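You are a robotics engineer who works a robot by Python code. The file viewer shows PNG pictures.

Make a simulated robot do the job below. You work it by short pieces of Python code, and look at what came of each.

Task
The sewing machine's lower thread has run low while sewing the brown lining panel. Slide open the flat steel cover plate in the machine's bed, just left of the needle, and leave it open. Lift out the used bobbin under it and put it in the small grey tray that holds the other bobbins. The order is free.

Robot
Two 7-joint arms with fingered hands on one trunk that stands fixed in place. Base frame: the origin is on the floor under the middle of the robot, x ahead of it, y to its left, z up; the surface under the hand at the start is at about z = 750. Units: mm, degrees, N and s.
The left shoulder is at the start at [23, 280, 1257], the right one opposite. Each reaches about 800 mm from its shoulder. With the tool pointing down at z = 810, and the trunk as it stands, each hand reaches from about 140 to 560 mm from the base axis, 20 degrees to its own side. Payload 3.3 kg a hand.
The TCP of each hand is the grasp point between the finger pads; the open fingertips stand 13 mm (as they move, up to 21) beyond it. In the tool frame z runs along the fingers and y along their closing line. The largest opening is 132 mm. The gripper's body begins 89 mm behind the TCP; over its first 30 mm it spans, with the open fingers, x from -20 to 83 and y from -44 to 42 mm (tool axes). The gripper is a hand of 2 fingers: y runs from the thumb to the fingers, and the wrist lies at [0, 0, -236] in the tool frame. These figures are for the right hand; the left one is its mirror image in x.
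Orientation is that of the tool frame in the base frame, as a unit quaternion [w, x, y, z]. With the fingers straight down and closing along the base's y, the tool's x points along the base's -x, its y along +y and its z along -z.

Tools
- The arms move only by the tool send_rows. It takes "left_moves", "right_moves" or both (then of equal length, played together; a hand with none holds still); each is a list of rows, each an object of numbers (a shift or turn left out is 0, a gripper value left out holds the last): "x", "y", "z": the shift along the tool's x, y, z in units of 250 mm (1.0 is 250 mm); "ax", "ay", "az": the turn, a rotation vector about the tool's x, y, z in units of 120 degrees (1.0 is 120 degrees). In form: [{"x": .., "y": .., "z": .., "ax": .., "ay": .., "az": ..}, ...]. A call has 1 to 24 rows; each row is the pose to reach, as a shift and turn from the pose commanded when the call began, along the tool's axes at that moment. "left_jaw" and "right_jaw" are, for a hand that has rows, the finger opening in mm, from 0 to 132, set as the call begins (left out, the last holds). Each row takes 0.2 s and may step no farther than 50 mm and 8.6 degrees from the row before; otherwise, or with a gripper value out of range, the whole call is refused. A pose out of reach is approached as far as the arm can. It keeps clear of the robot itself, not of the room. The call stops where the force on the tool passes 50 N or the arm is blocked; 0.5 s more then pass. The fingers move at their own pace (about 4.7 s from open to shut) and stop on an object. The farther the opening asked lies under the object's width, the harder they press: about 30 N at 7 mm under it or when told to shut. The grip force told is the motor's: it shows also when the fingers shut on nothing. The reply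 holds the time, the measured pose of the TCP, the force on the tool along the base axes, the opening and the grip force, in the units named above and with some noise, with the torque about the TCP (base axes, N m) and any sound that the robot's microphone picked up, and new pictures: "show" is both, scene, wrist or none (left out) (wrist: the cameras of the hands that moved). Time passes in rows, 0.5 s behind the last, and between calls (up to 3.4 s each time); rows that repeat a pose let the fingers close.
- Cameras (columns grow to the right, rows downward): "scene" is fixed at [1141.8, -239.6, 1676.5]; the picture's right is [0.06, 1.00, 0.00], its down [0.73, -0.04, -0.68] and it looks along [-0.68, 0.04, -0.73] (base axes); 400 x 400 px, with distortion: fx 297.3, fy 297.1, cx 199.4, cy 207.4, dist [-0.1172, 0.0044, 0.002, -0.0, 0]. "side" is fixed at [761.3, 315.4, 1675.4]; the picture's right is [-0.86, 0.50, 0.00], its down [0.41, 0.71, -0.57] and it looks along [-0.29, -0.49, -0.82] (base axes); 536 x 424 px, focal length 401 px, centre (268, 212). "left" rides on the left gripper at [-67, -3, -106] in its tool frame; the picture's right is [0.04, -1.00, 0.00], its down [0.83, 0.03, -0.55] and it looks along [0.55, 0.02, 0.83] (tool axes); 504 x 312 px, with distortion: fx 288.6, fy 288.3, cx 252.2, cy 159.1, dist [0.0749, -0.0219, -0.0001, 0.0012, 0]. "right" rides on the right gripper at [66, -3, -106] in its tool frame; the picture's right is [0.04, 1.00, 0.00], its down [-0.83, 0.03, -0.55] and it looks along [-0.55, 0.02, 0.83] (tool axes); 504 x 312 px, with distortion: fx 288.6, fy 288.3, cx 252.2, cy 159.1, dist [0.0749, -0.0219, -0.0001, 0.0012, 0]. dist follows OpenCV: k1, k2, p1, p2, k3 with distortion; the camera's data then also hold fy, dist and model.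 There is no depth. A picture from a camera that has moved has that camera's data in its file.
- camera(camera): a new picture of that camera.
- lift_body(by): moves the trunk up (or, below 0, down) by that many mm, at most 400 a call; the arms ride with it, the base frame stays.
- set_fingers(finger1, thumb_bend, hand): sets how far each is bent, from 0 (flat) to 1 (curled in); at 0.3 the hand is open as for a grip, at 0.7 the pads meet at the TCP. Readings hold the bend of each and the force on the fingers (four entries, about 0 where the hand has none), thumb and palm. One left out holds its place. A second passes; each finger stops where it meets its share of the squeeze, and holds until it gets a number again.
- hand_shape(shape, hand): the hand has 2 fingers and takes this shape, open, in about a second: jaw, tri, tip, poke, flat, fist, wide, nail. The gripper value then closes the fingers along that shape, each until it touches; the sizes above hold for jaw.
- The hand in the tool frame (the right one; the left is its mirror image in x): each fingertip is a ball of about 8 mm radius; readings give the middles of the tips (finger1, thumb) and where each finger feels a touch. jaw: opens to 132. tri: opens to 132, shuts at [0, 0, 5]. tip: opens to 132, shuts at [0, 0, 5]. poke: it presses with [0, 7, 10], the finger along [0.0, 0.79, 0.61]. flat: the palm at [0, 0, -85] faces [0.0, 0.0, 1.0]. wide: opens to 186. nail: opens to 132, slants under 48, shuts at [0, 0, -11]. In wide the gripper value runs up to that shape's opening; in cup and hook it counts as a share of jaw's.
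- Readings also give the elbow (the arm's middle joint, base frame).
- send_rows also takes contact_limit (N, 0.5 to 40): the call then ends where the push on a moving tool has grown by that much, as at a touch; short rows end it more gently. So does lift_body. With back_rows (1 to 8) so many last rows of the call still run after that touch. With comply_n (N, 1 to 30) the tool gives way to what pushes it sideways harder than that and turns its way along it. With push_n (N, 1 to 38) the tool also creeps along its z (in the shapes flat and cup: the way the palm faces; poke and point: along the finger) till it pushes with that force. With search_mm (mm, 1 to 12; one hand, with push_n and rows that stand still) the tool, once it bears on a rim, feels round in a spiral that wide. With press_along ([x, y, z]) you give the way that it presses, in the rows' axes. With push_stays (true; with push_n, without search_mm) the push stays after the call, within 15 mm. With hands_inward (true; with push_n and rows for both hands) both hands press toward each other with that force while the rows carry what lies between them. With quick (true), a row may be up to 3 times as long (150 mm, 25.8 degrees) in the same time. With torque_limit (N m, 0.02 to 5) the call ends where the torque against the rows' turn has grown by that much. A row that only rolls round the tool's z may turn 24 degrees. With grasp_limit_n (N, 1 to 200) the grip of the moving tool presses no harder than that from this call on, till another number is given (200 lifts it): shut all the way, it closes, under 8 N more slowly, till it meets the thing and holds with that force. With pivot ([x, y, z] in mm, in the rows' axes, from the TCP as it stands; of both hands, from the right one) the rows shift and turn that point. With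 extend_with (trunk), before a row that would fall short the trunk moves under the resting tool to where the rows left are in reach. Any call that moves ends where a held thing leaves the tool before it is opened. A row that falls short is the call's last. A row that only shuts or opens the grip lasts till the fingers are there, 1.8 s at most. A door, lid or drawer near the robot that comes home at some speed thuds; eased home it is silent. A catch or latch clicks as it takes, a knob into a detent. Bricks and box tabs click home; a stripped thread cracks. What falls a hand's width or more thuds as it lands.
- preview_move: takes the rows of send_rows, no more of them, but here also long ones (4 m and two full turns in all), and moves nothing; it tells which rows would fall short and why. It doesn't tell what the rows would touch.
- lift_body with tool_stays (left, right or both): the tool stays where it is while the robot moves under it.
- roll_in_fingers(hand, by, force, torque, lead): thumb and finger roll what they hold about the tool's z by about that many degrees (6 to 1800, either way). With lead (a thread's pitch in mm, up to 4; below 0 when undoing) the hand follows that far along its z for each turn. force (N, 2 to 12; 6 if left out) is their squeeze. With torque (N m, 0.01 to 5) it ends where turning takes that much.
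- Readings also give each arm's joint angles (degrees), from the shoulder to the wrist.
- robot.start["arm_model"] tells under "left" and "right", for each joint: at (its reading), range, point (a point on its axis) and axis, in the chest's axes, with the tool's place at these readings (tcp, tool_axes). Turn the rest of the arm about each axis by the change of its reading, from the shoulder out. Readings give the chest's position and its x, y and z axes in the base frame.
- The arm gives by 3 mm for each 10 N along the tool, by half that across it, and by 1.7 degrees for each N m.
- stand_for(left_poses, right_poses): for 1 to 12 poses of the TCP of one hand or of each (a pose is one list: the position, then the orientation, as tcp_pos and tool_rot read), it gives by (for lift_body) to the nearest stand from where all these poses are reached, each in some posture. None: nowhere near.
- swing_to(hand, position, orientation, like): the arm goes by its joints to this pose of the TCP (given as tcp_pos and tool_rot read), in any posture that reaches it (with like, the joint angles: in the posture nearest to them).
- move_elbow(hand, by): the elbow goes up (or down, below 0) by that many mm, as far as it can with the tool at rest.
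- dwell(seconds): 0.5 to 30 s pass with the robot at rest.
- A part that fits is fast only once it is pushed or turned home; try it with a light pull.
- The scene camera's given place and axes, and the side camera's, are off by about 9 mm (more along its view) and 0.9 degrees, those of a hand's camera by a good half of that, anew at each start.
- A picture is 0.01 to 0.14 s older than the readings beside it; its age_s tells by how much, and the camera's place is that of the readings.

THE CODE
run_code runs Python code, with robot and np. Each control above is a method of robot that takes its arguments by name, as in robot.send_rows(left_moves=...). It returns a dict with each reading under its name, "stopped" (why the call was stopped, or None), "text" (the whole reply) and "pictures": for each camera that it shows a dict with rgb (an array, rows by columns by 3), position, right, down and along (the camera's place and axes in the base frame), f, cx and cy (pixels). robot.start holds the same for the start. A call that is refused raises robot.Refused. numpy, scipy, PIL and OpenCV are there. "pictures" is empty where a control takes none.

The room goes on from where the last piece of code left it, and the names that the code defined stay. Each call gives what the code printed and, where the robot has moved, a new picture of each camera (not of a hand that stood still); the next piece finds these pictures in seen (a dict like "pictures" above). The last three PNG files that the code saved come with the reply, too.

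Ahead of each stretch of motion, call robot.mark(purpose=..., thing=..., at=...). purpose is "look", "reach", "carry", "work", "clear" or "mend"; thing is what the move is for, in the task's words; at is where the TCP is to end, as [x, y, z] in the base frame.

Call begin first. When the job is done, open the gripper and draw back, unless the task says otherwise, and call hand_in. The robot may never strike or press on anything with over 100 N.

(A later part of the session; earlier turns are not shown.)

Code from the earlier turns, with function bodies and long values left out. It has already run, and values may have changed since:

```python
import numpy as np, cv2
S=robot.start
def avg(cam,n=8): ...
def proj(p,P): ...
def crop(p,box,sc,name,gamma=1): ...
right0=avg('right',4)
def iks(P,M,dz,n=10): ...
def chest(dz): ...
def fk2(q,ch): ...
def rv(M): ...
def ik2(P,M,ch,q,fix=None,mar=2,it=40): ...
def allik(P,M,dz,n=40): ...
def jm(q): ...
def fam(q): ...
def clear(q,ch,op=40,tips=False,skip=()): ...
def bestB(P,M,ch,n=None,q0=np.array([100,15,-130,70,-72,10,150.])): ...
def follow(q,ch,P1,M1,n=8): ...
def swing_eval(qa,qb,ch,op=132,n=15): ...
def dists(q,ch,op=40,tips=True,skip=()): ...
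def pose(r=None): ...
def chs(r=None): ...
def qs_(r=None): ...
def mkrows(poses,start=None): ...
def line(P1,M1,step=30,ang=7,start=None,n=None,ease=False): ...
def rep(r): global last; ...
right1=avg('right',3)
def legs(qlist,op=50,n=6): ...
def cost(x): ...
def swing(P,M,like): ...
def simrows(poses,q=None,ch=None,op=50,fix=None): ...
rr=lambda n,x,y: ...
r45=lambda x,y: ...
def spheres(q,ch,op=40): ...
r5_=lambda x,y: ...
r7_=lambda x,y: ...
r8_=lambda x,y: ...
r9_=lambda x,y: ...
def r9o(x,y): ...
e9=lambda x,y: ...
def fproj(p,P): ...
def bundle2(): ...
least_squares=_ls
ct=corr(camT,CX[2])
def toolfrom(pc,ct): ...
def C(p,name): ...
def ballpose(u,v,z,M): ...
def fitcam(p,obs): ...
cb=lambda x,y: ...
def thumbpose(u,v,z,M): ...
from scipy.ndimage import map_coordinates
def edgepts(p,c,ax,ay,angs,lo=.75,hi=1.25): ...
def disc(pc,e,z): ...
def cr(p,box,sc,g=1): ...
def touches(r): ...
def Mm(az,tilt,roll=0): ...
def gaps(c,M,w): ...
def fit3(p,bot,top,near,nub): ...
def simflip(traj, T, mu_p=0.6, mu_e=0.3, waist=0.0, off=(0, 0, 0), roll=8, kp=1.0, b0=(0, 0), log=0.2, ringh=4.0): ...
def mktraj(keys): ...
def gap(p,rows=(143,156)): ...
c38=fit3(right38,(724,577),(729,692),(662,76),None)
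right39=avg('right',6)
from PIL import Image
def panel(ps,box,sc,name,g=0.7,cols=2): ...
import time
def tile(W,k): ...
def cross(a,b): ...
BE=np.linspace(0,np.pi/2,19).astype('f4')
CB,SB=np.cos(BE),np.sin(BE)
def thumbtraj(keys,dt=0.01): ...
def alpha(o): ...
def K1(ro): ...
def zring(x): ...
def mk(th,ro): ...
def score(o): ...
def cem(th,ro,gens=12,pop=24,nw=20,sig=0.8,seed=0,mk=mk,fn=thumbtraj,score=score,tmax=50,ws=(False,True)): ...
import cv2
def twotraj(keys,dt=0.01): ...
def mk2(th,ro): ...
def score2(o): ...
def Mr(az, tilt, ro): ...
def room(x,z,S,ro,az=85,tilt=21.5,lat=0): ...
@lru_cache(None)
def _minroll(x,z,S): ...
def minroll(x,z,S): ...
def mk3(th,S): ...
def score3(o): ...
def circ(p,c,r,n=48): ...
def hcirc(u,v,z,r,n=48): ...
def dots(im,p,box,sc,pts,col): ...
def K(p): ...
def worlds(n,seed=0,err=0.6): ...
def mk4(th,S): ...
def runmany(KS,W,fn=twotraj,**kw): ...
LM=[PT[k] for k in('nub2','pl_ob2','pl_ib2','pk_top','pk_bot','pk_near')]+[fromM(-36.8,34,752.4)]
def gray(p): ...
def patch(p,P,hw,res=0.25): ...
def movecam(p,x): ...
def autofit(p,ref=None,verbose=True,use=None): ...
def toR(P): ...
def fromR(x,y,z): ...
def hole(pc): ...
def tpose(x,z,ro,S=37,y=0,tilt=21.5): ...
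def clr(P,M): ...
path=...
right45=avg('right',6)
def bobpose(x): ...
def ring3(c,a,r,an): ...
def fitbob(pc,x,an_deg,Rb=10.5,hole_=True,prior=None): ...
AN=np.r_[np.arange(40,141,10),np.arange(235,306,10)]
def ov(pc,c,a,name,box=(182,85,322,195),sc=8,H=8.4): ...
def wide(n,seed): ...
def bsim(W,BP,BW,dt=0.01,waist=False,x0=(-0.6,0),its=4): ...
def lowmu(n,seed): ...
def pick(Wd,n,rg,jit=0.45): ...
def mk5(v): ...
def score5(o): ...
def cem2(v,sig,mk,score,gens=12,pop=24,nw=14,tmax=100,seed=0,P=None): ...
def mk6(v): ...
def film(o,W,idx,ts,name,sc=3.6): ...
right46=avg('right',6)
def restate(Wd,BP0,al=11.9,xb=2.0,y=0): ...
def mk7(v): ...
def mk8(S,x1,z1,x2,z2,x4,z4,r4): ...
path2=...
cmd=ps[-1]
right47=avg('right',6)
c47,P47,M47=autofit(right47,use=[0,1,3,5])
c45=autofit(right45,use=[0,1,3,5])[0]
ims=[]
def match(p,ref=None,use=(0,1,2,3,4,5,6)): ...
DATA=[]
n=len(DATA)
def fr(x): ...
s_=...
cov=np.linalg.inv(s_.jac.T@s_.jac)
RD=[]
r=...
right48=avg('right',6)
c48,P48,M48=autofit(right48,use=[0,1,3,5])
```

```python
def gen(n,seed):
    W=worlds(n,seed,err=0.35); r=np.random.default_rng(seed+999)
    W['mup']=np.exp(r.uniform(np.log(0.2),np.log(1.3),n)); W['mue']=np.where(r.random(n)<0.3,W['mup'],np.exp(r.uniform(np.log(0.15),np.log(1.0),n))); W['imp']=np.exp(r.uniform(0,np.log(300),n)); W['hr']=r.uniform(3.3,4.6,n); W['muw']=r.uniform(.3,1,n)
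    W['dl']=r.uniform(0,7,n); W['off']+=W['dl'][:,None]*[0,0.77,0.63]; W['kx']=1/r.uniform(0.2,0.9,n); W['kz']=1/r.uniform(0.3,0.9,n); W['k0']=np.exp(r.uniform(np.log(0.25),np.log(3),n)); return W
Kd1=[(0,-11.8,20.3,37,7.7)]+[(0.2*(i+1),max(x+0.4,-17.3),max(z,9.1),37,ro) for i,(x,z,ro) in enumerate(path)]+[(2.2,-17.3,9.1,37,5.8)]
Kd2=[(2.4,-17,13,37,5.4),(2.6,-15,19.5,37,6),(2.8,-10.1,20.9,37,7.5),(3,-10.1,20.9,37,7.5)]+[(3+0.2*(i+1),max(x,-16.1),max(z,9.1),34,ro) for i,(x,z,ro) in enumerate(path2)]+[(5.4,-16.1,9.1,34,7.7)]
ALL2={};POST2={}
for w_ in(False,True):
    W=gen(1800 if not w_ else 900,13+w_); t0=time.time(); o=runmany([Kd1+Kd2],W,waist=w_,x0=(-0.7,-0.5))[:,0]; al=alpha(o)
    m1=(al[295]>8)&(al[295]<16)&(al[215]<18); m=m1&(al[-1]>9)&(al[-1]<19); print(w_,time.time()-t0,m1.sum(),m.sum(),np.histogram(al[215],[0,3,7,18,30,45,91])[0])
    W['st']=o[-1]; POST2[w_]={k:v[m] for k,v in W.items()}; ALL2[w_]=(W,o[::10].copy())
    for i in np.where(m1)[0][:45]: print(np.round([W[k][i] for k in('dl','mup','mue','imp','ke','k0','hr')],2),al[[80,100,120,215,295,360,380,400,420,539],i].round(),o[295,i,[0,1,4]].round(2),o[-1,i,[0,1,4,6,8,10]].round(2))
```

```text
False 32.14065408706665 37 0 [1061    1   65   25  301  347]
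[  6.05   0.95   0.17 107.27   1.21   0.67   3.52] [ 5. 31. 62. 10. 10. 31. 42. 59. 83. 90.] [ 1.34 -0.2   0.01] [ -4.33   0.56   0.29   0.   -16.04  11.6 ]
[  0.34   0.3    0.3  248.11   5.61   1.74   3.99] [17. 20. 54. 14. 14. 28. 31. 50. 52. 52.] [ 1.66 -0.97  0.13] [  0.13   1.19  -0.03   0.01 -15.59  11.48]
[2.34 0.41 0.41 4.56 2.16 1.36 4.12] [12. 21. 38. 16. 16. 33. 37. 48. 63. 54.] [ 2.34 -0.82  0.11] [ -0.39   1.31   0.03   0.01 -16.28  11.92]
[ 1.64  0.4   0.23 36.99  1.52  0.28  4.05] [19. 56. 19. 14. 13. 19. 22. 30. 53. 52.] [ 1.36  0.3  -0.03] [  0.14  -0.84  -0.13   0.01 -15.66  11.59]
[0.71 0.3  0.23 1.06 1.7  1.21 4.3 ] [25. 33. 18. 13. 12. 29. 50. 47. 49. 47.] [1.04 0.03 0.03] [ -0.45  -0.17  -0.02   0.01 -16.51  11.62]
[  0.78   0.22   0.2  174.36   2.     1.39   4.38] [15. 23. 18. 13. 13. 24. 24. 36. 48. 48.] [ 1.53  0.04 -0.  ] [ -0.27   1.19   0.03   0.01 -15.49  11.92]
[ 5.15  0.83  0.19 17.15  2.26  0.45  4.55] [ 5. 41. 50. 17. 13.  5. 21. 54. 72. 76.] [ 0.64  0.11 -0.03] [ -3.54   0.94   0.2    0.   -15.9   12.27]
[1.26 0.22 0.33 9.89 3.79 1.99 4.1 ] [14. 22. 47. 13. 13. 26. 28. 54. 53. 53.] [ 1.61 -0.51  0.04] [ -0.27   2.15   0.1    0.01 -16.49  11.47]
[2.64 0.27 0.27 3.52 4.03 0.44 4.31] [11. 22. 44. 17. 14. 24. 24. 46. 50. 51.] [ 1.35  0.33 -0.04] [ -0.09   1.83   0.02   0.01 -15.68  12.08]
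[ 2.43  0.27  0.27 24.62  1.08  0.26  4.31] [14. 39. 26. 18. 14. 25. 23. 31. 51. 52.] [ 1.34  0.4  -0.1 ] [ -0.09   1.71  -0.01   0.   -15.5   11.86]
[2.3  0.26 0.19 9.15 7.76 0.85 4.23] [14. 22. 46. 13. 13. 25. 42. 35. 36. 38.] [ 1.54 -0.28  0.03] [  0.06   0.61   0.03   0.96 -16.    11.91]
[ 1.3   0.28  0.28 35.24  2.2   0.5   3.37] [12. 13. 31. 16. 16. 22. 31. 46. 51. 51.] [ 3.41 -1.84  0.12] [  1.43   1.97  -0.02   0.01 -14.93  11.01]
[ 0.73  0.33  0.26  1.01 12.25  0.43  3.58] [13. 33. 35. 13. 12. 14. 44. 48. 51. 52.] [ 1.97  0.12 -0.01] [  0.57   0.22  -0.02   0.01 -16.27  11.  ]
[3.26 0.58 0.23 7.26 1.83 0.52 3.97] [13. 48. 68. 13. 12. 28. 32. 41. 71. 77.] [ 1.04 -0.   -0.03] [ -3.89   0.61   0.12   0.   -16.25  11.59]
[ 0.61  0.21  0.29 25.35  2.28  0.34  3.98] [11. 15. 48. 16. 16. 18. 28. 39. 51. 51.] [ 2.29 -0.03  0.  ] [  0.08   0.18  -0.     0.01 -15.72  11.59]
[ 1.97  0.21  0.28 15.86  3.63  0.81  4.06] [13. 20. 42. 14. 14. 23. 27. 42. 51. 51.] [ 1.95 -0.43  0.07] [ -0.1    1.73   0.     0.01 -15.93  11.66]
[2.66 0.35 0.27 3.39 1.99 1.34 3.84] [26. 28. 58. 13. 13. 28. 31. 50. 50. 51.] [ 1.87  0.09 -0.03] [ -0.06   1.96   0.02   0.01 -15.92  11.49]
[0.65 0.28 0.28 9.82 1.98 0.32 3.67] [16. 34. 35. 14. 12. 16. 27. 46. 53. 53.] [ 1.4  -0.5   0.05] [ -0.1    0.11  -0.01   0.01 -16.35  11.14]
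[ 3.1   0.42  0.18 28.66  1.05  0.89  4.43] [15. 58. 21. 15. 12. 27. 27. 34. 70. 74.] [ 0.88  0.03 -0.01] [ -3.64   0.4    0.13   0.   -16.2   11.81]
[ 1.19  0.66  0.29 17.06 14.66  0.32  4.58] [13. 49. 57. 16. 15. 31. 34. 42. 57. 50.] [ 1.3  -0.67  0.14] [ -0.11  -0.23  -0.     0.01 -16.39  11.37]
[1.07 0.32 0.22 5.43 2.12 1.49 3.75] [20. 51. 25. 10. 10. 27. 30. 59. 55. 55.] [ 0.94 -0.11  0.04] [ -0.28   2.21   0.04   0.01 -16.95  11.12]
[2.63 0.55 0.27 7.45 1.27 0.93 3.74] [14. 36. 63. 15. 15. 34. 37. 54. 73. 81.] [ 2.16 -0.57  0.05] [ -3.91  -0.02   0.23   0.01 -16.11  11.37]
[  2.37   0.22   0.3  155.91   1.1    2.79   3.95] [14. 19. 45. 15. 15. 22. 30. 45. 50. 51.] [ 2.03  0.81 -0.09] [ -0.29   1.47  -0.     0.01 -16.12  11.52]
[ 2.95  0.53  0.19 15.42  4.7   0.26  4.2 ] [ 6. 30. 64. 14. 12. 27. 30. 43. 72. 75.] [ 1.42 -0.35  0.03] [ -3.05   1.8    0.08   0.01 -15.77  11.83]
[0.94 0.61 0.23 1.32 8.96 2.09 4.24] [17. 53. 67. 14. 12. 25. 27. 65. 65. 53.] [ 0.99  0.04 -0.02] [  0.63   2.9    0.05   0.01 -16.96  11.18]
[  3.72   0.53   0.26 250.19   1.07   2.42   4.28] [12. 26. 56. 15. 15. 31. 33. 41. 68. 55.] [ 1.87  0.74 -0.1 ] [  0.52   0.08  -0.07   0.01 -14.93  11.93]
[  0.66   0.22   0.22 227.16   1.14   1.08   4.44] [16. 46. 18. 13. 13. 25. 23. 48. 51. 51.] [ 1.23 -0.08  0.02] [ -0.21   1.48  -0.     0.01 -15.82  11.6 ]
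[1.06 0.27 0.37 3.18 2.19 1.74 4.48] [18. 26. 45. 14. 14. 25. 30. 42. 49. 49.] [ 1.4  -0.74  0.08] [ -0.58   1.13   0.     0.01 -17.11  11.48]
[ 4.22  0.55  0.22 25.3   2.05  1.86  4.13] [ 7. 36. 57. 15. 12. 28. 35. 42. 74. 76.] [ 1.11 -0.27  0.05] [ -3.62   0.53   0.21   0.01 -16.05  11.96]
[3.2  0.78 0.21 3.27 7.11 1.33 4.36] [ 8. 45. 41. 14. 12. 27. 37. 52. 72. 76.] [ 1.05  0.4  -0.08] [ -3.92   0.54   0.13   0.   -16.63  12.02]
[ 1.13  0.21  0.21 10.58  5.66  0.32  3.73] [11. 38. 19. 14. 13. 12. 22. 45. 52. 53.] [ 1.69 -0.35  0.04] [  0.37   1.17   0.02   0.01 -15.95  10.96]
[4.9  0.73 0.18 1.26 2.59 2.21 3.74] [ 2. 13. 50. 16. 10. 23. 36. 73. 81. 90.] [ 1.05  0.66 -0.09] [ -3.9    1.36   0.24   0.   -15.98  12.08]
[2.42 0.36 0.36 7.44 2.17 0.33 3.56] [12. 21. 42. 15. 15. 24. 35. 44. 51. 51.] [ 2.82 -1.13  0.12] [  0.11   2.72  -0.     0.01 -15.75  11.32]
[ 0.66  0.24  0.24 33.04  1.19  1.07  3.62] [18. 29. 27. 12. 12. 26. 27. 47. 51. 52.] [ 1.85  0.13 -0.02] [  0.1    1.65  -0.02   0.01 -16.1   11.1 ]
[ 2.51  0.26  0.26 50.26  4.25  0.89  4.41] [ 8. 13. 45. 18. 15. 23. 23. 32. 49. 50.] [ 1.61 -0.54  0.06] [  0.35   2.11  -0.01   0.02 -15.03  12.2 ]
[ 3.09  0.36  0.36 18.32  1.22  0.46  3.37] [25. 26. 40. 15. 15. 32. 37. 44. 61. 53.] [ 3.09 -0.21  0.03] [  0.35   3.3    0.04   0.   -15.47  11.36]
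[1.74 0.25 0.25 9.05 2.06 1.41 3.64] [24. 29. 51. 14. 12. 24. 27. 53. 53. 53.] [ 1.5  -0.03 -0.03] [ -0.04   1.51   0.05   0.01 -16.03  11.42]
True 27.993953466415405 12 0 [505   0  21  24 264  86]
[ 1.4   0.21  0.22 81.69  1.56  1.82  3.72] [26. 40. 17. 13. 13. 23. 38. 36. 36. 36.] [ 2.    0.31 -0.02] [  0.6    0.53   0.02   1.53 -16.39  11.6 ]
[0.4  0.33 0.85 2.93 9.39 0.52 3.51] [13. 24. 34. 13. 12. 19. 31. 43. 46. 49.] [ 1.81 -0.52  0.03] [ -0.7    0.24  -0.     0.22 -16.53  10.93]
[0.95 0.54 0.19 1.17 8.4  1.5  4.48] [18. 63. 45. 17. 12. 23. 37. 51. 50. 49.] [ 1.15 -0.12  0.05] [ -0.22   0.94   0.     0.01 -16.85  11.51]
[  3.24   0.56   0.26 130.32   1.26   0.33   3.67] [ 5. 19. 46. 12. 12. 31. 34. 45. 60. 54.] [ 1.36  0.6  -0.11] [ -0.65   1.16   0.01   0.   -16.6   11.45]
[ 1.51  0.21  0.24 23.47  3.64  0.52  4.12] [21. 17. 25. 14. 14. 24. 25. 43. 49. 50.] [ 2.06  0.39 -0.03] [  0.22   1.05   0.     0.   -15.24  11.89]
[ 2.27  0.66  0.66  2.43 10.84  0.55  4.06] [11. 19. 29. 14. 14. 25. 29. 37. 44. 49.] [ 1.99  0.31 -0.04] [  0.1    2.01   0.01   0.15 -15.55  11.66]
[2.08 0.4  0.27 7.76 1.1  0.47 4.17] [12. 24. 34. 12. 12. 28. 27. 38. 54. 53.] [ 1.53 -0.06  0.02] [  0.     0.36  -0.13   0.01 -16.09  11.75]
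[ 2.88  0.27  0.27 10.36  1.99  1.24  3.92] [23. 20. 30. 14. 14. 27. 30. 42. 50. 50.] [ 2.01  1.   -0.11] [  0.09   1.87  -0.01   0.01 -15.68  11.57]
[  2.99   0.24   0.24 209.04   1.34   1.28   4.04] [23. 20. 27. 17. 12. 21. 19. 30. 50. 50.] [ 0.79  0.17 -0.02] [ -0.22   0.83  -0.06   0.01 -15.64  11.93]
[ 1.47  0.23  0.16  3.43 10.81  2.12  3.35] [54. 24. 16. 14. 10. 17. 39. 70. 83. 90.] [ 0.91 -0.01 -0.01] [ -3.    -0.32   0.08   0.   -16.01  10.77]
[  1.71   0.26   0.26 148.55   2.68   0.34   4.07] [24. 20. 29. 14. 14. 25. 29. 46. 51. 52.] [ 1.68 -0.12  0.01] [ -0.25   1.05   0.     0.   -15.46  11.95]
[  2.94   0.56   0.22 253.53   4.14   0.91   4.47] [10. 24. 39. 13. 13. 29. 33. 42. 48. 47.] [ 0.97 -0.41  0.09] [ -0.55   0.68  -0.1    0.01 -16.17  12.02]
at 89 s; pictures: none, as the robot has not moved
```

```python
def bsim(W,BP,BW,dt=0.01,waist=False,x0=(-0.6,0),its=4):
    f=np.float32
    W={a:b.astype(f) for a,b in W.items()}; BP=BP.astype(f); BW=BW.astype(f)
    T_,B,nb,_=BP.shape; H=W['H']; R=f(10.5); RB=np.stack([W['rb'],W['rb'],0*H+1.5,0*H+1.5],-1); NO=np.zeros((B,2,3),f); NO[:,0,0]=W['nx']; NO[:,1,0]=-W['nx']-2.5; NO[:,:,2]=1.5-W['nl'][:,None]
    c=np.zeros((B,3),f); c[:,0]=x0[0]; c[:,1]=x0[1]; c[:,2]=H; a=np.zeros((B,3),f); a[:,2]=1; a[:,0]=1e-4
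    v=np.zeros((B,12)); ns=12; dl_=np.zeros((B,2,3),f); Kf=np.stack([W['kx'],0*H+4,W['kz']]*2,-1)
    if 'st' in W: c,a=W['st'][:,:3].copy(),W['st'][:,3:6].copy(); dl_=W['st'][:,8:].reshape(B,2,3)-BP[0]-W['off'][:,None]
    an=W['ph'][:,None]+np.arange(ns,dtype=f)*f(2*np.pi/ns); er=np.stack([np.cos(an),np.sin(an),0*an],-1); et=np.stack([-np.sin(an),np.cos(an),0*an],-1)
    ez=np.array([0,0,1],f); Md=np.concatenate([np.stack([W['m']]*3+[W['m']*40]*3,-1).astype(float)/dt,Kf*(0.04+dt)],1)
    parts=[(0*H,H,R)] if not waist else [(H-0.45,0*H+0.45,R),(0.45-H,0*H+0.45,R),(0*H,H-0.9,f(8.7))]
    out=np.zeros((T_,B,14),f); I6=np.eye(12); WN=np.array([[0.8,0,0.6],[-0.63,0,0.777]],f); WP=np.array([[-18,0,9],[18,0,9]],f)
    for t in range(T_):
        Ps=[];Ns=[];Rs=[];Vs=[];Ks=[];Mu=[]
        d=-ez+a*a[:,2:3]; d+=f(1e-6)*np.array([1,0,0],f); d/=np.linalg.norm(d,axis=1,keepdims=True); s=cross(a,d); sg=np.sign(a[:,2:3]); ha=a*H[:,None]*sg
        P=np.stack([c-ha+R*d,c+ha+R*d,c-ha+R*(-.5*d+.866*s),c-ha+R*(-.5*d-.866*s)],1)
        Ps.append(P);Ns.append(np.broadcast_to(ez,P.shape));Rs.append(-P[...,2]);Vs.append(0*P);Ks.append(W['ke'][:,None]+0*P[...,0]);Mu.append(W['mue'][:,None]+0*P[...,0])
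        bp=BP[t]+W['off'][:,None]+dl_; bv=(BP[min(t+1,T_-1)]-BP[t])/f(dt); bp=np.concatenate([bp,bp+NO],1); bv=np.concatenate([bv,bv],1)
        for (o,hh,rr) in parts:
            cc=c+a*o[:,None]
            ar=(er*a[:,None]).sum(-1); cr_=(er*cc[:,None]).sum(-1)-W['Rin'][:,None]; cz=(cc[:,2]-W['hr'])[:,None]
            da=ar[...,None]*CB-a[:,2,None,None]*SB
            pen=cr_[...,None]*CB-cz[...,None]*SB+hh[:,None,None]*np.abs(da)+rr*np.sqrt(np.maximum(1-da*da,0))
            ib=pen.argmin(-1); r=np.take_along_axis(pen,ib[...,None],-1)[...,0]; be=BE[ib]
            b2=np.arctan2(ar*sg,np.abs(a[:,2:3])); p2=cr_*np.cos(b2)-cz*np.sin(b2)+rr; u=(b2>0)&(p2<r); r=np.where(u,p2,r); be=np.where(u,b2,be)
            dn=er*np.cos(be)[...,None]-ez*np.sin(be)[...,None]; da=(dn*a[:,None]).sum(-1); q=dn-da[...,None]*a[:,None]; q/=np.linalg.norm(q,axis=-1,keepdims=True)+f(1e-6)
            sp=cc[:,None]+rr*q+(np.sign(da)*hh[:,None])[...,None]*a[:,None]
            ep=er*W['Rin'][:,None,None]+ez*W['hr'][:,None,None]+et*(sp*et).sum(-1,keepdims=True)
            P=np.where((u|((ib>0)&(ib<18)))[...,None],ep,sp)
            idx=np.argsort(-r,1)[:,:3]; g3=lambda X:np.take_along_axis(X,idx[...,None],1)
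            P=g3(P);Ps.append(P);Ns.append(-g3(dn));Rs.append(np.take_along_axis(r,idx,1));Vs.append(0*P);Ks.append(W['ke'][:,None]+0*P[...,0]);Mu.append(W['mue'][:,None]+0*P[...,0])
        ne=sum(x.shape[1] for x in Rs); mub=np.stack([W['mup']]*2+[np.minimum(W['mup'],0.4)]*2,-1)
        for (o,hh,rr) in parts:
            cc=c+a*o[:,None]; e=bp-cc[:,None]; z=(e*a[:,None]).sum(-1); q=e-z[...,None]*a[:,None]; ql=np.linalg.norm(q,axis=-1)+f(1e-6)
            P=cc[:,None]+np.clip(z,-hh[:,None],hh[:,None])[...,None]*a[:,None]+q*(np.minimum(ql,rr)/ql)[...,None]
            n=P-bp; dl=np.linalg.norm(n,axis=-1)+f(1e-6); n/=dl[...,None]; r=RB-dl; ins=dl<1e-3; n=np.where(ins[...,None],-a[:,None],n); P=P+n*(np.maximum(r,0)/2)[...,None]
            kk=W['k0'][:,None]*(1+(np.clip(r,0,3)/1.6)**3); kk[:,2:]=np.maximum(kk[:,2:],W['kn'][:,None])
            Ps.append(P);Ns.append(n);Rs.append(r);Vs.append(bv+cross(BW[t][:,None],P-bp));Ks.append(kk);Mu.append(mub)
        n2=sum(x.shape[1] for x in Rs)
        ql=np.hypot(bp[...,0],bp[...,1]); P=bp*(np.clip(ql,12.2,14.2)/ql)[...,None]; P[...,2]=np.minimum(bp[...,2],W['hr'][:,None]); n=bp-P; dl=np.linalg.norm(n,axis=-1)+f(1e-6); n/=dl[...,None]
        fl=bp[...,2]<dl; n=np.where(fl[...,None]|(dl<1e-3)[...,None],ez,n); r=RB-np.minimum(dl,bp[...,2])
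        Ps.append(P);Ns.append(-n);Rs.append(r);Vs.append(bv);Ks.append(0*r+5);Mu.append(np.stack([W['muw']]*2+[0*H+0.4]*2,-1))
        r=-((bp[:,:2]-W['off'][:,None]-WP)*WN).sum(-1)
        Ps.append(P[:,:2]);Ns.append(0*P[:,:2]-WN);Rs.append(r);Vs.append(bv[:,:2]);Ks.append(0*r+3);Mu.append(0*r+0.4)
        P,N,r,Vo,K_,mu=[np.concatenate(x,1).astype(float) for x in(Ps,Ns,Rs,Vs,Ks,Mu)]
        L=P-c[:,None]; nc=P.shape[1]; ii=np.tile(np.arange(nc),3)[:,None]; mb=ii<n2; m0=(ii>=ne)&((ii-ne)%2==0); m1=(ii>=ne)&((ii-ne)%2==1)
        rho=np.zeros((B,nc)); rho[:,:ne]=W['re'][:,None]; rho[:,ne:n2]=W['rp'][:,None]*np.tile([1,1,0,0],len(parts)); wo=np.zeros((B,nc,3)); wo[:,ne:n2]=BW[t][:,None]
        t1=cross(N,np.array([0.03,1,0.02])); t1/=np.linalg.norm(t1,axis=-1,keepdims=True)+1e-9; t2=cross(N,t1)
        D_=np.concatenate([N,t1,t2],1); J=np.concatenate([D_*mb,cross(np.concatenate([L]*3,1),D_)*mb,-D_*m0,-D_*m1],-1); vo=(D_*np.concatenate([Vo]*3,1)).sum(-1); JT=J.transpose(0,2,1)
        tn=np.where(r>0,0.02+dt,dt); cmax=K_*0.02*W['imp'][:,None]
        rhs0=Md*v; rhs0[:,2]-=W['m']*9810; rhs0[:,6:]=-Kf*dl_.reshape(B,6); vv=v.copy()
        for it in range(its):
            u=(J@vv[...,None])[...,0]-vo; fn=np.maximum(K_*(r-tn*u[:,:nc]),0)
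            if it==0: fs=fn=np.maximum(K_*r,0)
            fs=0.5*fs+0.5*fn
            vt=np.sqrt(u[:,nc:2*nc]**2+u[:,2*nc:]**2+rho**2*((vv[:,None,3:6]-wo)**2).sum(-1))+1e-6; w=np.minimum(cmax,mu*fs/vt); act=fn>0
            ww=np.concatenate([K_*tn*act,w,w],1); b=ww*vo; b[:,:nc]+=K_*r*act
            dg=Md.copy(); wr=w*rho**2; dg[:,3:6]+=wr.sum(1)[:,None]; rh=rhs0+(JT@b[...,None])[...,0]; rh[:,3:6]+=(wr[...,None]*wo).sum(1)
            vv=np.linalg.solve((JT*ww[:,None])@J+dg[:,None]*I6,rh[...,None])[...,0]
        v=vv; sp=np.maximum(np.linalg.norm(v[:,:3],axis=1),8*np.linalg.norm(v[:,3:6],axis=1)); v[:,:6]*=np.minimum(1,0.5/dt/(sp+1e-9))[:,None]
        c=(c+v[:,:3]*dt).astype(f); a=(a+cross(v[:,3:6],a)*dt).astype(f); a/=np.linalg.norm(a,axis=1,keepdims=True); dl_=(dl_+v[:,6:].reshape(B,2,3)*dt).astype(f)
        out[t,:,:3]=c; out[t,:,3:6]=a; out[t,:,6]=fs[:,ne:n2].sum(1); out[t,:,7]=fs[:,ne+1:n2:2].sum(1); out[t,:,8:]=bp[:,:2].reshape(B,6)
    return out
def gen2(n,seed):
    W=gen(n,seed); r=np.random.default_rng(seed+77)
    W['rb']=r.uniform(7.7,8.4,n); W['nx']=r.uniform(-2,2,n); W['nl']=r.uniform(8,11.5,n); W['kn']=np.where(r.random(n)<.5,0,W['ke']); W['hr']=r.uniform(3,5.5,n)
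    W['rp']=np.where(r.random(n)<.4,0,r.uniform(0,6,n)); W['re']=np.where(r.random(n)<.6,0,r.uniform(0,5,n)); return W
ALL2={};POST2={}
for w_ in(False,True):
    W=gen2(3000 if not w_ else 1300,23+w_); t0=time.time(); o=runmany([Kd1+Kd2],W,waist=w_,x0=(-0.7,-0.5))[:,0]; al=alpha(o)
    m1=(al[295]>8)&(al[295]<16)&(al[215]<18); m=m1&(al[-1]>9)&(al[-1]<22); print(w_,time.time()-t0,m1.sum(),m.sum(),np.histogram(al[215],[0,3,7,18,30,45,91])[0])
    W['st']=o[-1]; POST2[w_]={k:v[m] for k,v in W.items()}; ALL2[w_]=(W,o[::10].copy())
    print(('dl','mup','mue','imp','ke','k0','hr','rp','re','nx','nl','kn'))
    for i in np.where(m)[0][:45]: print(np.round([W[k][i] for k in('dl','mup','mue','imp','ke','k0','hr','rp','re','nx','nl','kn')],2).tolist(),al[[80,100,120,215,295,360,380,400,420,539],i].round(),o[295,i,[0,1]].round(1),o[-1,i,[0,1,6,7,8,10]].round(1))
```

```text
False 65.28765034675598 167 29 [2079   23  330   95  216  257]
('dl', 'mup', 'mue', 'imp', 'ke', 'k0', 'hr', 'rp', 're', 'nx', 'nl', 'kn')
[4.98, 0.35, 0.35, 266.28, 3.59, 0.77, 3.55, 5.23, 2.46, 0.36, 11.49, 3.59] [42. 29. 13. 13. 13. 48. 25. 15. 13. 13.] [ 1.8 -0.4] [  1.6  -0.8   0.3   0.2 -16.2  11.4]
[4.98, 0.34, 0.36, 1.35, 2.95, 0.67, 3.26, 0.63, 0.0, 0.48, 10.99, 2.95] [22. 34. 13. 13. 12. 39. 21. 17. 17. 13.] [ 2.2 -0.8] [  2.   -0.5   0.3   0.1 -15.8  12.3]
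[3.85, 0.43, 0.22, 4.75, 2.58, 0.65, 3.88, 0.0, 4.9, 0.75, 9.94, 2.58] [30. 34. 12. 11. 11. 19. 47. 25. 13. 13.] [ 0.8 -0.4] [  1.3  -0.7   0.    0.  -16.4  11.9]
[3.67, 0.23, 0.23, 26.14, 11.78, 2.92, 3.81, 0.0, 1.44, 1.7, 9.09, 11.78] [13. 42. 16. 13. 13. 17. 38. 25. 19. 12.] [ 1.7 -0.6] [  1.2  -1.1   0.    0.  -16.6  12.2]
[3.34, 0.23, 0.37, 1.04, 1.72, 2.65, 3.76, 1.67, 0.0, 0.4, 9.99, 1.72] [42. 14. 14. 14. 13. 42. 22. 17. 19. 19.] [1.7 0.1] [  1.2  -0.9   0.6   0.3 -16.6  11.2]
[4.37, 0.21, 0.21, 55.94, 11.84, 0.58, 3.59, 0.0, 1.34, 0.44, 9.68, 11.84] [42. 18. 14. 11. 11. 20. 33. 19. 14. 14.] [ 1.  -0.6] [  1.7  -0.6   0.    0.  -16.1  11.9]
[5.32, 0.21, 0.21, 66.89, 1.87, 0.35, 3.15, 0.0, 0.0, 1.11, 10.78, 1.87] [29. 26. 11. 11. 11. 50. 18. 14. 11. 10.] [2.6 0.4] [  1.8  -0.1   0.    0.  -16.1  12.6]
[4.67, 0.43, 0.18, 122.97, 11.08, 0.47, 3.6, 2.85, 0.0, 1.89, 11.28, 0.0] [17. 17. 12. 11. 11. 24. 33. 39. 22. 20.] [1.5 0.2] [  0.8   1.    0.2   0.1 -16.9  11.9]
[3.24, 0.25, 0.25, 2.11, 14.04, 1.73, 5.1, 0.0, 1.42, 1.21, 10.57, 14.04] [29. 43. 19. 14. 14. 23. 47. 29. 18. 19.] [0.9 0. ] [  0.8  -0.6   0.6   0.2 -17.1  12.4]
[6.54, 0.47, 0.28, 257.69, 10.64, 0.86, 3.95, 0.0, 1.31, 1.45, 11.21, 10.64] [24. 51. 15. 12. 12. 24. 57. 24. 18. 14.] [ 1.  -0.3] [  1.7  -0.2   0.    0.  -16.2  13.4]
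[3.01, 0.29, 0.18, 30.37, 9.3, 1.16, 3.76, 0.47, 0.49, 0.82, 10.72, 0.0] [49. 18. 15. 10. 10. 27. 24. 16. 15. 15.] [1.  0.1] [  1.2  -0.4   1.1   0.5 -16.7  11.5]
[4.6, 0.4, 0.15, 23.25, 5.46, 0.57, 4.47, 0.72, 2.99, 0.94, 10.17, 0.0] [32. 15. 13. 12. 12. 21. 46. 20. 15. 15.] [ 1. -0.] [  1.7  -0.7   0.1   0.  -16.   12.2]
[4.88, 0.23, 0.23, 114.61, 4.77, 0.5, 3.34, 0.0, 0.0, 0.34, 10.51, 4.77] [43. 14. 13. 11. 11. 46. 19. 15. 14. 13.] [2.  0.3] [  1.6   0.5   0.2   0.1 -16.2  12.3]
[4.02, 0.36, 0.25, 263.94, 1.66, 2.69, 4.04, 2.06, 0.0, 1.14, 10.45, 1.66] [36. 31. 14. 14. 14. 31. 33. 24. 19. 19.] [ 1.7 -0.2] [  1.2   0.5   0.4   0.2 -16.7  12.4]
[2.48, 0.24, 0.19, 3.48, 7.96, 0.36, 3.28, 3.39, 0.0, -0.08, 10.21, 7.96] [43. 14. 12. 12. 12. 31. 20. 17. 17. 16.] [2.3 0.3] [  1.9  -1.4   0.4   0.2 -16.1  11. ]
[1.45, 0.22, 0.22, 1.48, 3.58, 2.78, 4.37, 0.0, 0.0, 0.09, 9.68, 3.58] [24. 17. 14. 13. 13. 31. 27. 24. 25. 22.] [1.4 0.1] [  0.7   1.3   1.7   0.8 -17.1  11.6]
[5.32, 0.51, 0.21, 6.46, 11.08, 0.32, 4.23, 0.0, 0.0, 1.57, 11.32, 0.0] [27. 15. 14. 14. 12. 24. 49. 35. 29. 12.] [1.3 0.2] [  1.2  -0.6   0.    0.  -16.4  12.1]
[4.8, 0.3, 0.3, 1.17, 11.49, 0.93, 3.91, 1.55, 2.81, 1.78, 9.41, 11.49] [13. 50. 25. 12. 12. 19. 51. 24. 14. 13.] [ 1.4 -0.4] [  1.3  -1.1   0.    0.  -16.8  11.8]
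[6.39, 0.31, 0.46, 3.12, 3.34, 0.75, 3.28, 0.0, 2.07, 1.75, 9.84, 3.34] [ 9. 22. 54. 10. 10. 15. 35. 51. 15. 15.] [ 1.5 -0.3] [  3.4  -0.7   0.    0.  -15.4  13.3]
[6.85, 0.78, 0.27, 17.66, 11.92, 0.53, 3.01, 1.07, 2.14, 0.64, 11.4, 0.0] [25. 51. 39. 10. 10. 26. 53. 54. 54. 14.] [ 1.1 -0.6] [  2.2  -2.1   0.    0.  -15.2  13.3]
[4.67, 0.22, 0.22, 77.91, 1.94, 1.11, 3.14, 0.0, 0.0, 0.49, 10.64, 1.94] [44. 15. 11. 11. 11. 31. 19. 18. 16. 16.] [ 1.6 -0.2] [  1.8  -1.3   0.1   0.1 -16.   12.4]
[6.47, 0.85, 0.36, 81.99, 1.07, 0.46, 3.39, 0.0, 1.14, 0.95, 10.95, 1.07] [15. 54. 23. 11. 11. 22. 57. 58. 46. 15.] [ 1.6 -0. ] [  2.9   0.4   0.    0.  -15.8  13.5]
[3.68, 0.5, 0.16, 19.74, 5.56, 0.56, 4.5, 2.08, 0.0, 1.81, 9.16, 0.0] [13. 49. 21. 12. 12. 19. 33. 59. 43. 12.] [ 0.8 -0.1] [  0.7  -0.3   0.1   0.  -16.7  12.4]
[3.18, 0.32, 0.22, 6.21, 1.3, 0.33, 4.28, 0.0, 0.0, 0.78, 10.52, 1.3] [23. 12. 12. 12. 12. 17. 54. 20. 14. 14.] [ 0.8 -0.1] [  1.3  -0.2   0.2   0.1 -16.3  11.5]
[2.02, 0.56, 0.21, 97.67, 1.06, 2.9, 4.06, 1.61, 2.41, 0.92, 8.05, 0.0] [14. 41. 57. 13. 11.  5.  9. 12. 12. 16.] [ 0.8 -0. ] [ -1.1   0.1   2.1   0.  -16.3  11.5]
[3.88, 0.25, 0.25, 1.8, 6.32, 1.59, 5.03, 1.31, 1.88, 0.75, 11.02, 6.32] [28. 37. 16. 15. 15. 35. 26. 30. 29. 19.] [1.3 0.1] [  1.2  -1.3   0.1   0.  -16.3  12.4]
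[5.14, 0.32, 0.32, 1.81, 3.75, 2.37, 5.23, 4.0, 0.0, 0.29, 11.42, 0.0] [20. 16. 16. 16. 16. 34. 30. 32. 20. 20.] [1.5 0.2] [  1.7   0.2   0.3   0.2 -15.8  13. ]
[4.2, 0.35, 0.26, 52.18, 2.23, 1.27, 3.4, 0.0, 0.0, 1.31, 9.33, 2.23] [18. 40. 33. 12. 12. 42. 22. 19. 18. 18.] [2.5 1. ] [  1.4   1.    0.5   0.2 -16.6  11.6]
[3.52, 0.21, 0.21, 85.2, 4.68, 2.76, 4.26, 1.72, 0.58, 0.3, 10.55, 4.68] [34. 18. 15. 13. 13. 30. 24. 22. 18. 19.] [ 0.9 -0.3] [  1.6  -1.    0.6   0.3 -16.2  11.8]
True 49.94288516044617 77 16 [698   1 130  82 242 147]
('dl', 'mup', 'mue', 'imp', 'ke', 'k0', 'hr', 'rp', 're', 'nx', 'nl', 'kn')
[5.57, 0.35, 0.35, 5.28, 1.06, 0.56, 3.74, 5.3, 0.0, 0.85, 11.22, 1.06] [16. 46. 27. 14. 14. 28. 54. 20. 16. 16.] [1.9 0.5] [  2.5   0.3   0.    0.  -16.   13. ]
[6.77, 0.43, 0.25, 2.1, 6.71, 0.31, 3.77, 0.0, 0.0, 1.18, 11.43, 6.71] [34. 43. 17. 13. 13. 45. 25. 21. 17. 14.] [2.5 0.4] [  2.5   0.4   0.    0.  -15.7  13.6]
[1.51, 0.36, 0.87, 3.13, 9.51, 0.25, 5.02, 0.0, 0.0, -0.06, 9.35, 9.51] [19. 32. 42. 14. 14. 21. 44. 47. 33. 19.] [0.6 0.3] [  1.3   0.7   0.3   0.  -15.9  12.4]
[4.0, 0.32, 0.61, 3.72, 1.26, 0.37, 4.29, 1.99, 1.22, 0.8, 10.92, 1.26] [21. 48. 26. 12. 12. 17. 43. 53. 23. 14.] [0.9 0.5] [  1.3   0.5   0.    0.  -16.7  12.4]
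[3.62, 0.25, 0.35, 7.14, 11.86, 1.12, 3.08, 0.0, 3.65, 0.67, 11.29, 0.0] [12. 29. 39. 13. 13. 37. 37. 34. 24. 22.] [ 2.6 -1.1] [  1.9  -1.7   0.3   0.1 -16.1  11.9]
[1.92, 0.21, 0.22, 2.16, 1.81, 0.93, 5.46, 2.52, 0.0, 1.49, 11.3, 0.0] [ 9. 17. 18. 15. 15.  7. 14. 21. 22. 19.] [0.5 0.1] [  0.9   0.    0.1   0.  -16.9  12.3]
[3.5, 0.28, 0.34, 63.28, 3.71, 1.25, 3.15, 0.0, 0.0, -0.26, 10.48, 3.71] [25. 30. 38. 13. 13. 36. 19. 16. 15. 15.] [2.8 1.5] [  1.8   1.7   0.7   0.4 -16.1  11.8]
[5.59, 0.27, 0.29, 22.05, 2.71, 1.69, 3.48, 0.0, 2.58, 1.05, 10.6, 2.71] [13. 46. 13. 12. 12. 19. 36. 17. 15. 14.] [ 1.6 -0.7] [  2.2  -1.3   0.    0.  -16.   13.1]
[4.39, 0.55, 0.2, 68.9, 10.83, 0.87, 3.05, 0.0, 2.91, 1.98, 8.75, 10.83] [ 8. 40. 38. 10. 10. 16. 53. 40. 13. 10.] [ 1.3 -0.9] [  1.6  -0.7   0.    0.  -16.3  12.7]
[5.4, 0.33, 0.33, 1.01, 11.08, 2.29, 3.15, 4.39, 0.0, 1.22, 10.81, 11.08] [20. 51. 15. 13. 13. 52. 29. 22. 20. 15.] [3.2 1.1] [  2.    0.5   0.7   0.3 -16.1  11.6]
[3.41, 0.26, 0.26, 97.42, 2.06, 2.49, 4.56, 3.41, 0.0, 1.63, 10.14, 0.0] [16. 37. 27. 13. 13. 15. 33. 39. 24. 13.] [ 0.7 -0. ] [  0.8   0.    0.6   0.  -16.9  11.9]
[6.75, 0.37, 0.37, 11.62, 6.52, 0.82, 4.85, 0.07, 1.76, 1.76, 11.46, 6.52] [19. 48. 29. 13. 13. 21. 55. 45. 21. 20.] [ 0.8 -0.2] [  2.1  -0.9   0.    0.  -16.5  13.2]
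[3.86, 0.29, 0.21, 13.91, 7.01, 0.69, 3.73, 0.0, 4.14, 0.63, 8.65, 7.01] [16. 30. 13. 11. 11. 20. 36. 17. 17. 16.] [ 1.4 -0.9] [  1.5  -1.9   0.2   0.1 -16.2  11.3]
[4.08, 0.24, 0.18, 13.05, 3.94, 0.72, 3.4, 0.0, 0.0, 0.56, 11.32, 3.94] [51. 15. 12. 10. 10. 39. 19. 14. 11. 11.] [1.3 0.3] [  1.6  -0.1   0.3   0.1 -16.2  11.5]
[2.97, 0.21, 0.23, 267.94, 6.66, 0.37, 3.6, 1.07, 0.0, 0.75, 9.47, 6.66] [20. 43. 17. 13. 13. 32. 26. 22. 22. 21.] [2.  0.5] [  1.9   1.1   0.2   0.1 -16.2  11.4]
[2.26, 0.22, 0.22, 8.74, 12.46, 2.33, 4.62, 0.0, 4.82, 1.63, 8.48, 0.0] [ 6. 20. 22. 13. 13. 14. 34. 36. 35. 21.] [ 0.8 -0.5] [  1.   -1.3   0.1   0.  -16.9  11.9]
at 89 s; pictures: none, as the robot has not moved
```

```python
LOG=[]
def look(r,guess,an=None,name='a.png',use=(0,1,3,5,6)):
    p=avg('right',5); pc,P,M=autofit(p,use=list(use),verbose=False); S_=r['right_grip_width']+16.5
    print('thumb',toR(P+M@[0,-S_/2-0.3,5]).round(1),'finger',toR(P+M@[0,S_/2-0.3,5]).round(1),'ff',r['right_finger forces'][0],r['right_finger forces'][4],'touch',r.get('right_touch'),'F',r['right_wrist_force'],'w',r['right_grip_width'],r['right_fingertips'],r['stopped'])
    b=None
    if guess is not None:
        try: b=fitbob(pc,guess,AN if an is None else an,prior=0)
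        except Exception as e: print(e)
    LOG.append((r,pc,P,M,b)); crop(p,(162,70,342,220),6,name,0.6); return pc,P,M,b
ps=[tpose(x,z,7.5,S=34,y=y) for x,y,z in[(-16.5,-1.2,11),(-16.2,-1.6,13.5)]]
robot.mark(purpose='mend',thing='used bobbin',at=[float(x) for x in ps[-1][0].round()])
r=robot.send_rows(right_moves=mkrows(ps,start=cmd)); rep(r); cmd=ps[-1]
_=look(r,[0,0,11.5,-0.3,0])
```

```text
t 89.7 stopped None tcp [ 437.5 -336.4  757.8] M [-16.9   7.8 757.8] az 82.0 tilt 22.7 yz 7.7
  F [0.7, -0.5, 1.7] T [0.03, 0.0, 0.01] w 17.6 gf 0.1 ff [0.0, 0.1, 0.0, 0.0, 0.0, 0.0] tips [[0.6, 16.7, 5.5], [0.3, -19.8, 5.2]]
  q [ 105.8   20.5 -128.2   92.8  -74.7   -2.7  166.7] chest [16.9, -0.3, 1107.3] [0.9981, 0.0, -0.0621] clear (3, 'body', 'h2') fkerr [-3.4  2.   4.7]
thumb [-14.8  -1.5  13.3] finger [19.  -1.5 17.8] ff 0.0 0.0 touch None F [0.7, -0.5, 1.7] w 17.6 [[0.6, 16.7, 5.5], [0.3, -19.8, 5.2]] None
top centre [ 1.17 -0.1  11.31] axis [-0.451  0.23   0.863] tilt 30.4 hole r 3.14 rms 0.58
at 90 s; pictures: scene, right, side, a.png
```

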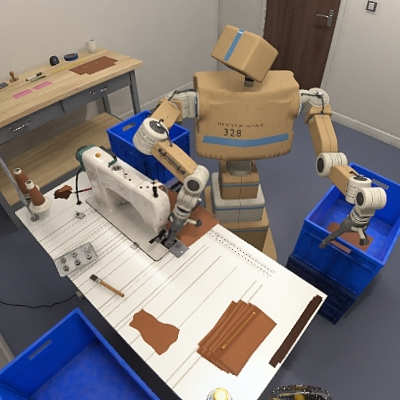

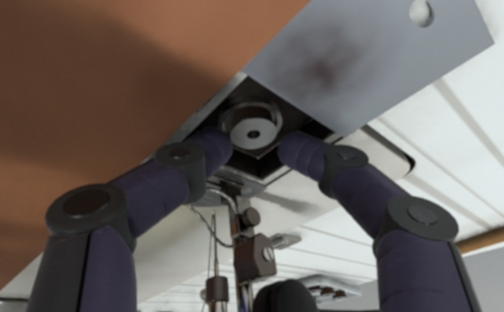

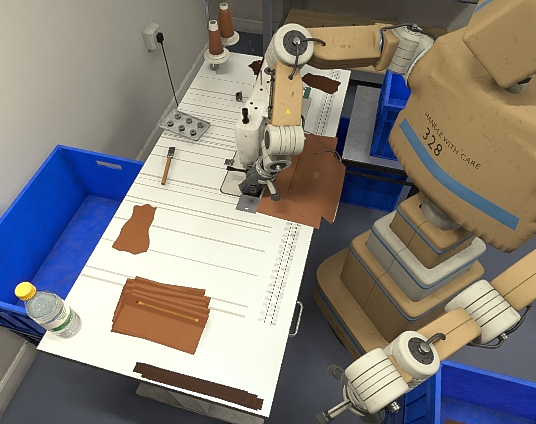

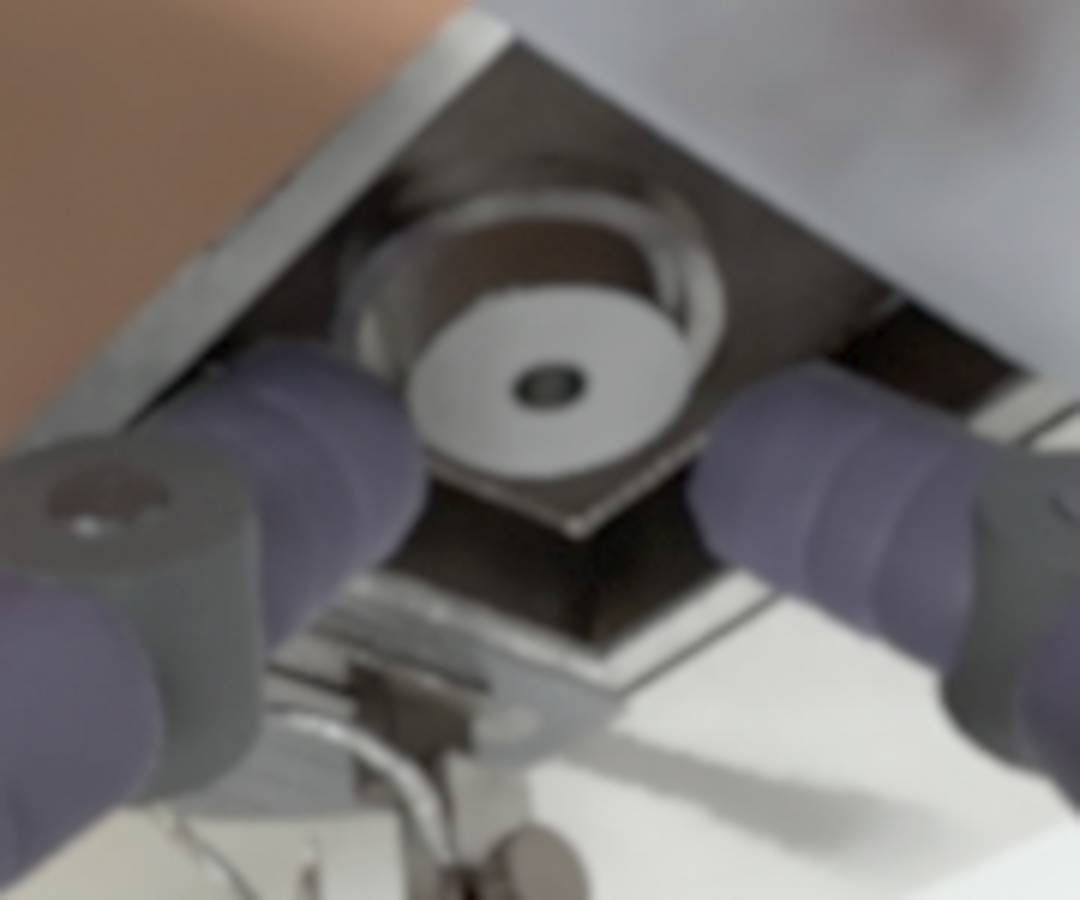

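```python
def balls(p):
    im=p['rgb'].astype(float); pu=(im[...,2]-im[...,1])/(im.mean(-1)+10); G=im.mean(-1); out=[]
    for s_ in(-1,1):
        row=pu[147:154].mean(0); thr=0.5*np.percentile(row[200:320],80); xs=np.arange(256,200,-1) if s_<0 else np.arange(257,320)
        x0=xs[np.argmax(row[xs]>thr)]; c=np.array([0,(x0-257.5)*0.437+s_*8.2,5.])
        for it in range(3):
            d=c-ct['position']; d/=np.linalg.norm(d); a=np.cross(ct['down'],d); a/=np.linalg.norm(a); b=np.cross(d,a); an=np.radians(np.arange(-55,46,10))
            dirs=-s_*np.outer(np.cos(an),a)+np.outer(np.sin(an),b); rs=np.linspace(5.5,11,45); UV=np.array([proj(ct,c+r_*dirs) for r_ in rs]); I=map_coordinates(im[...,2]-im[...,1],[UV[...,1],UV[...,0]],order=3)
            g_=np.clip(-np.gradient(I,axis=0),0,None)**3; re=(g_*rs[:,None]).sum(0)/g_.sum(0)
            c[1:]+=np.linalg.lstsq(dirs[:,1:],re-8.2,rcond=None)[0]
        out.append(c)
    return np.array(out)
for nm in('right38','right39','right40','right44','right45','right46','right47'): print(nm,balls(globals()[nm])[:,1:].round(1).tolist())
print(balls(LOG[-1][1]).round(1))
def look(r,guess,an=None,name='a.png',use=(0,1,3,5,6)):
    p=avg('right',5); pc,P,M=autofit(p,use=list(use),verbose=False); bl=balls(p)
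    print('thumb',toR(P+M@bl[0]).round(1),'finger',toR(P+M@bl[1]).round(1),'tool',bl[:,1:].round(1).tolist(),'err',(toR(P)-toR(cmd[0])).round(1),'\n  ff',r['right_finger forces'][0],r['right_finger forces'][4],'touch',r.get('right_touch'),'F',r['right_wrist_force'],'w',r['right_grip_width'],r['right_fingertips'],r['stopped'])
    b=None
    if guess is not None:
        try: b=fitbob(pc,guess,AN if an is None else an,prior=0)
        except Exception as e: print(e)
    LOG.append((r,pc,P,M,b,bl)); crop(p,(162,70,342,220),6,name,0.6); return pc,P,M,b
_=look(r,[1,0,8.5,0,0]); print(hole(_[0]).round(1))
```

```text
right38 [[-18.2, 3.7], [17.7, 4.9]]
right39 [[-18.3, 2.1], [17.9, 3.1]]
right40 [[-14.9, 1.5], [16.2, 2.5]]
right44 [[-19.0, 2.9], [18.6, 5.1]]
right45 [[-18.3, 2.4], [18.4, 3.6]]
right46 [[-18.6, 3.0], [18.7, 5.0]]
right47 [[-17.6, 2.7], [16.8, 3.3]]
[[  0.  -19.3   3.1]
 [  0.   16.8   3.7]]
thumb [-16.9  -0.9  14.5] finger [18.9 -1.  18.9] tool [[-19.3, 3.4], [16.7, 3.7]] err [ 1.5  0.1 -0.2] 
  ff 0.0 0.0 touch None F [0.7, -0.5, 1.7] w 17.6 [[0.6, 16.7, 5.5], [0.3, -19.8, 5.2]] None
top centre [ 1.24 -0.04  8.85] axis [-0.003  0.015  1.   ] tilt 0.9 hole r 2.79 rms 0.09
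[ 1.2 -0.4  8.5]
at 90 s; pictures: a.png
```

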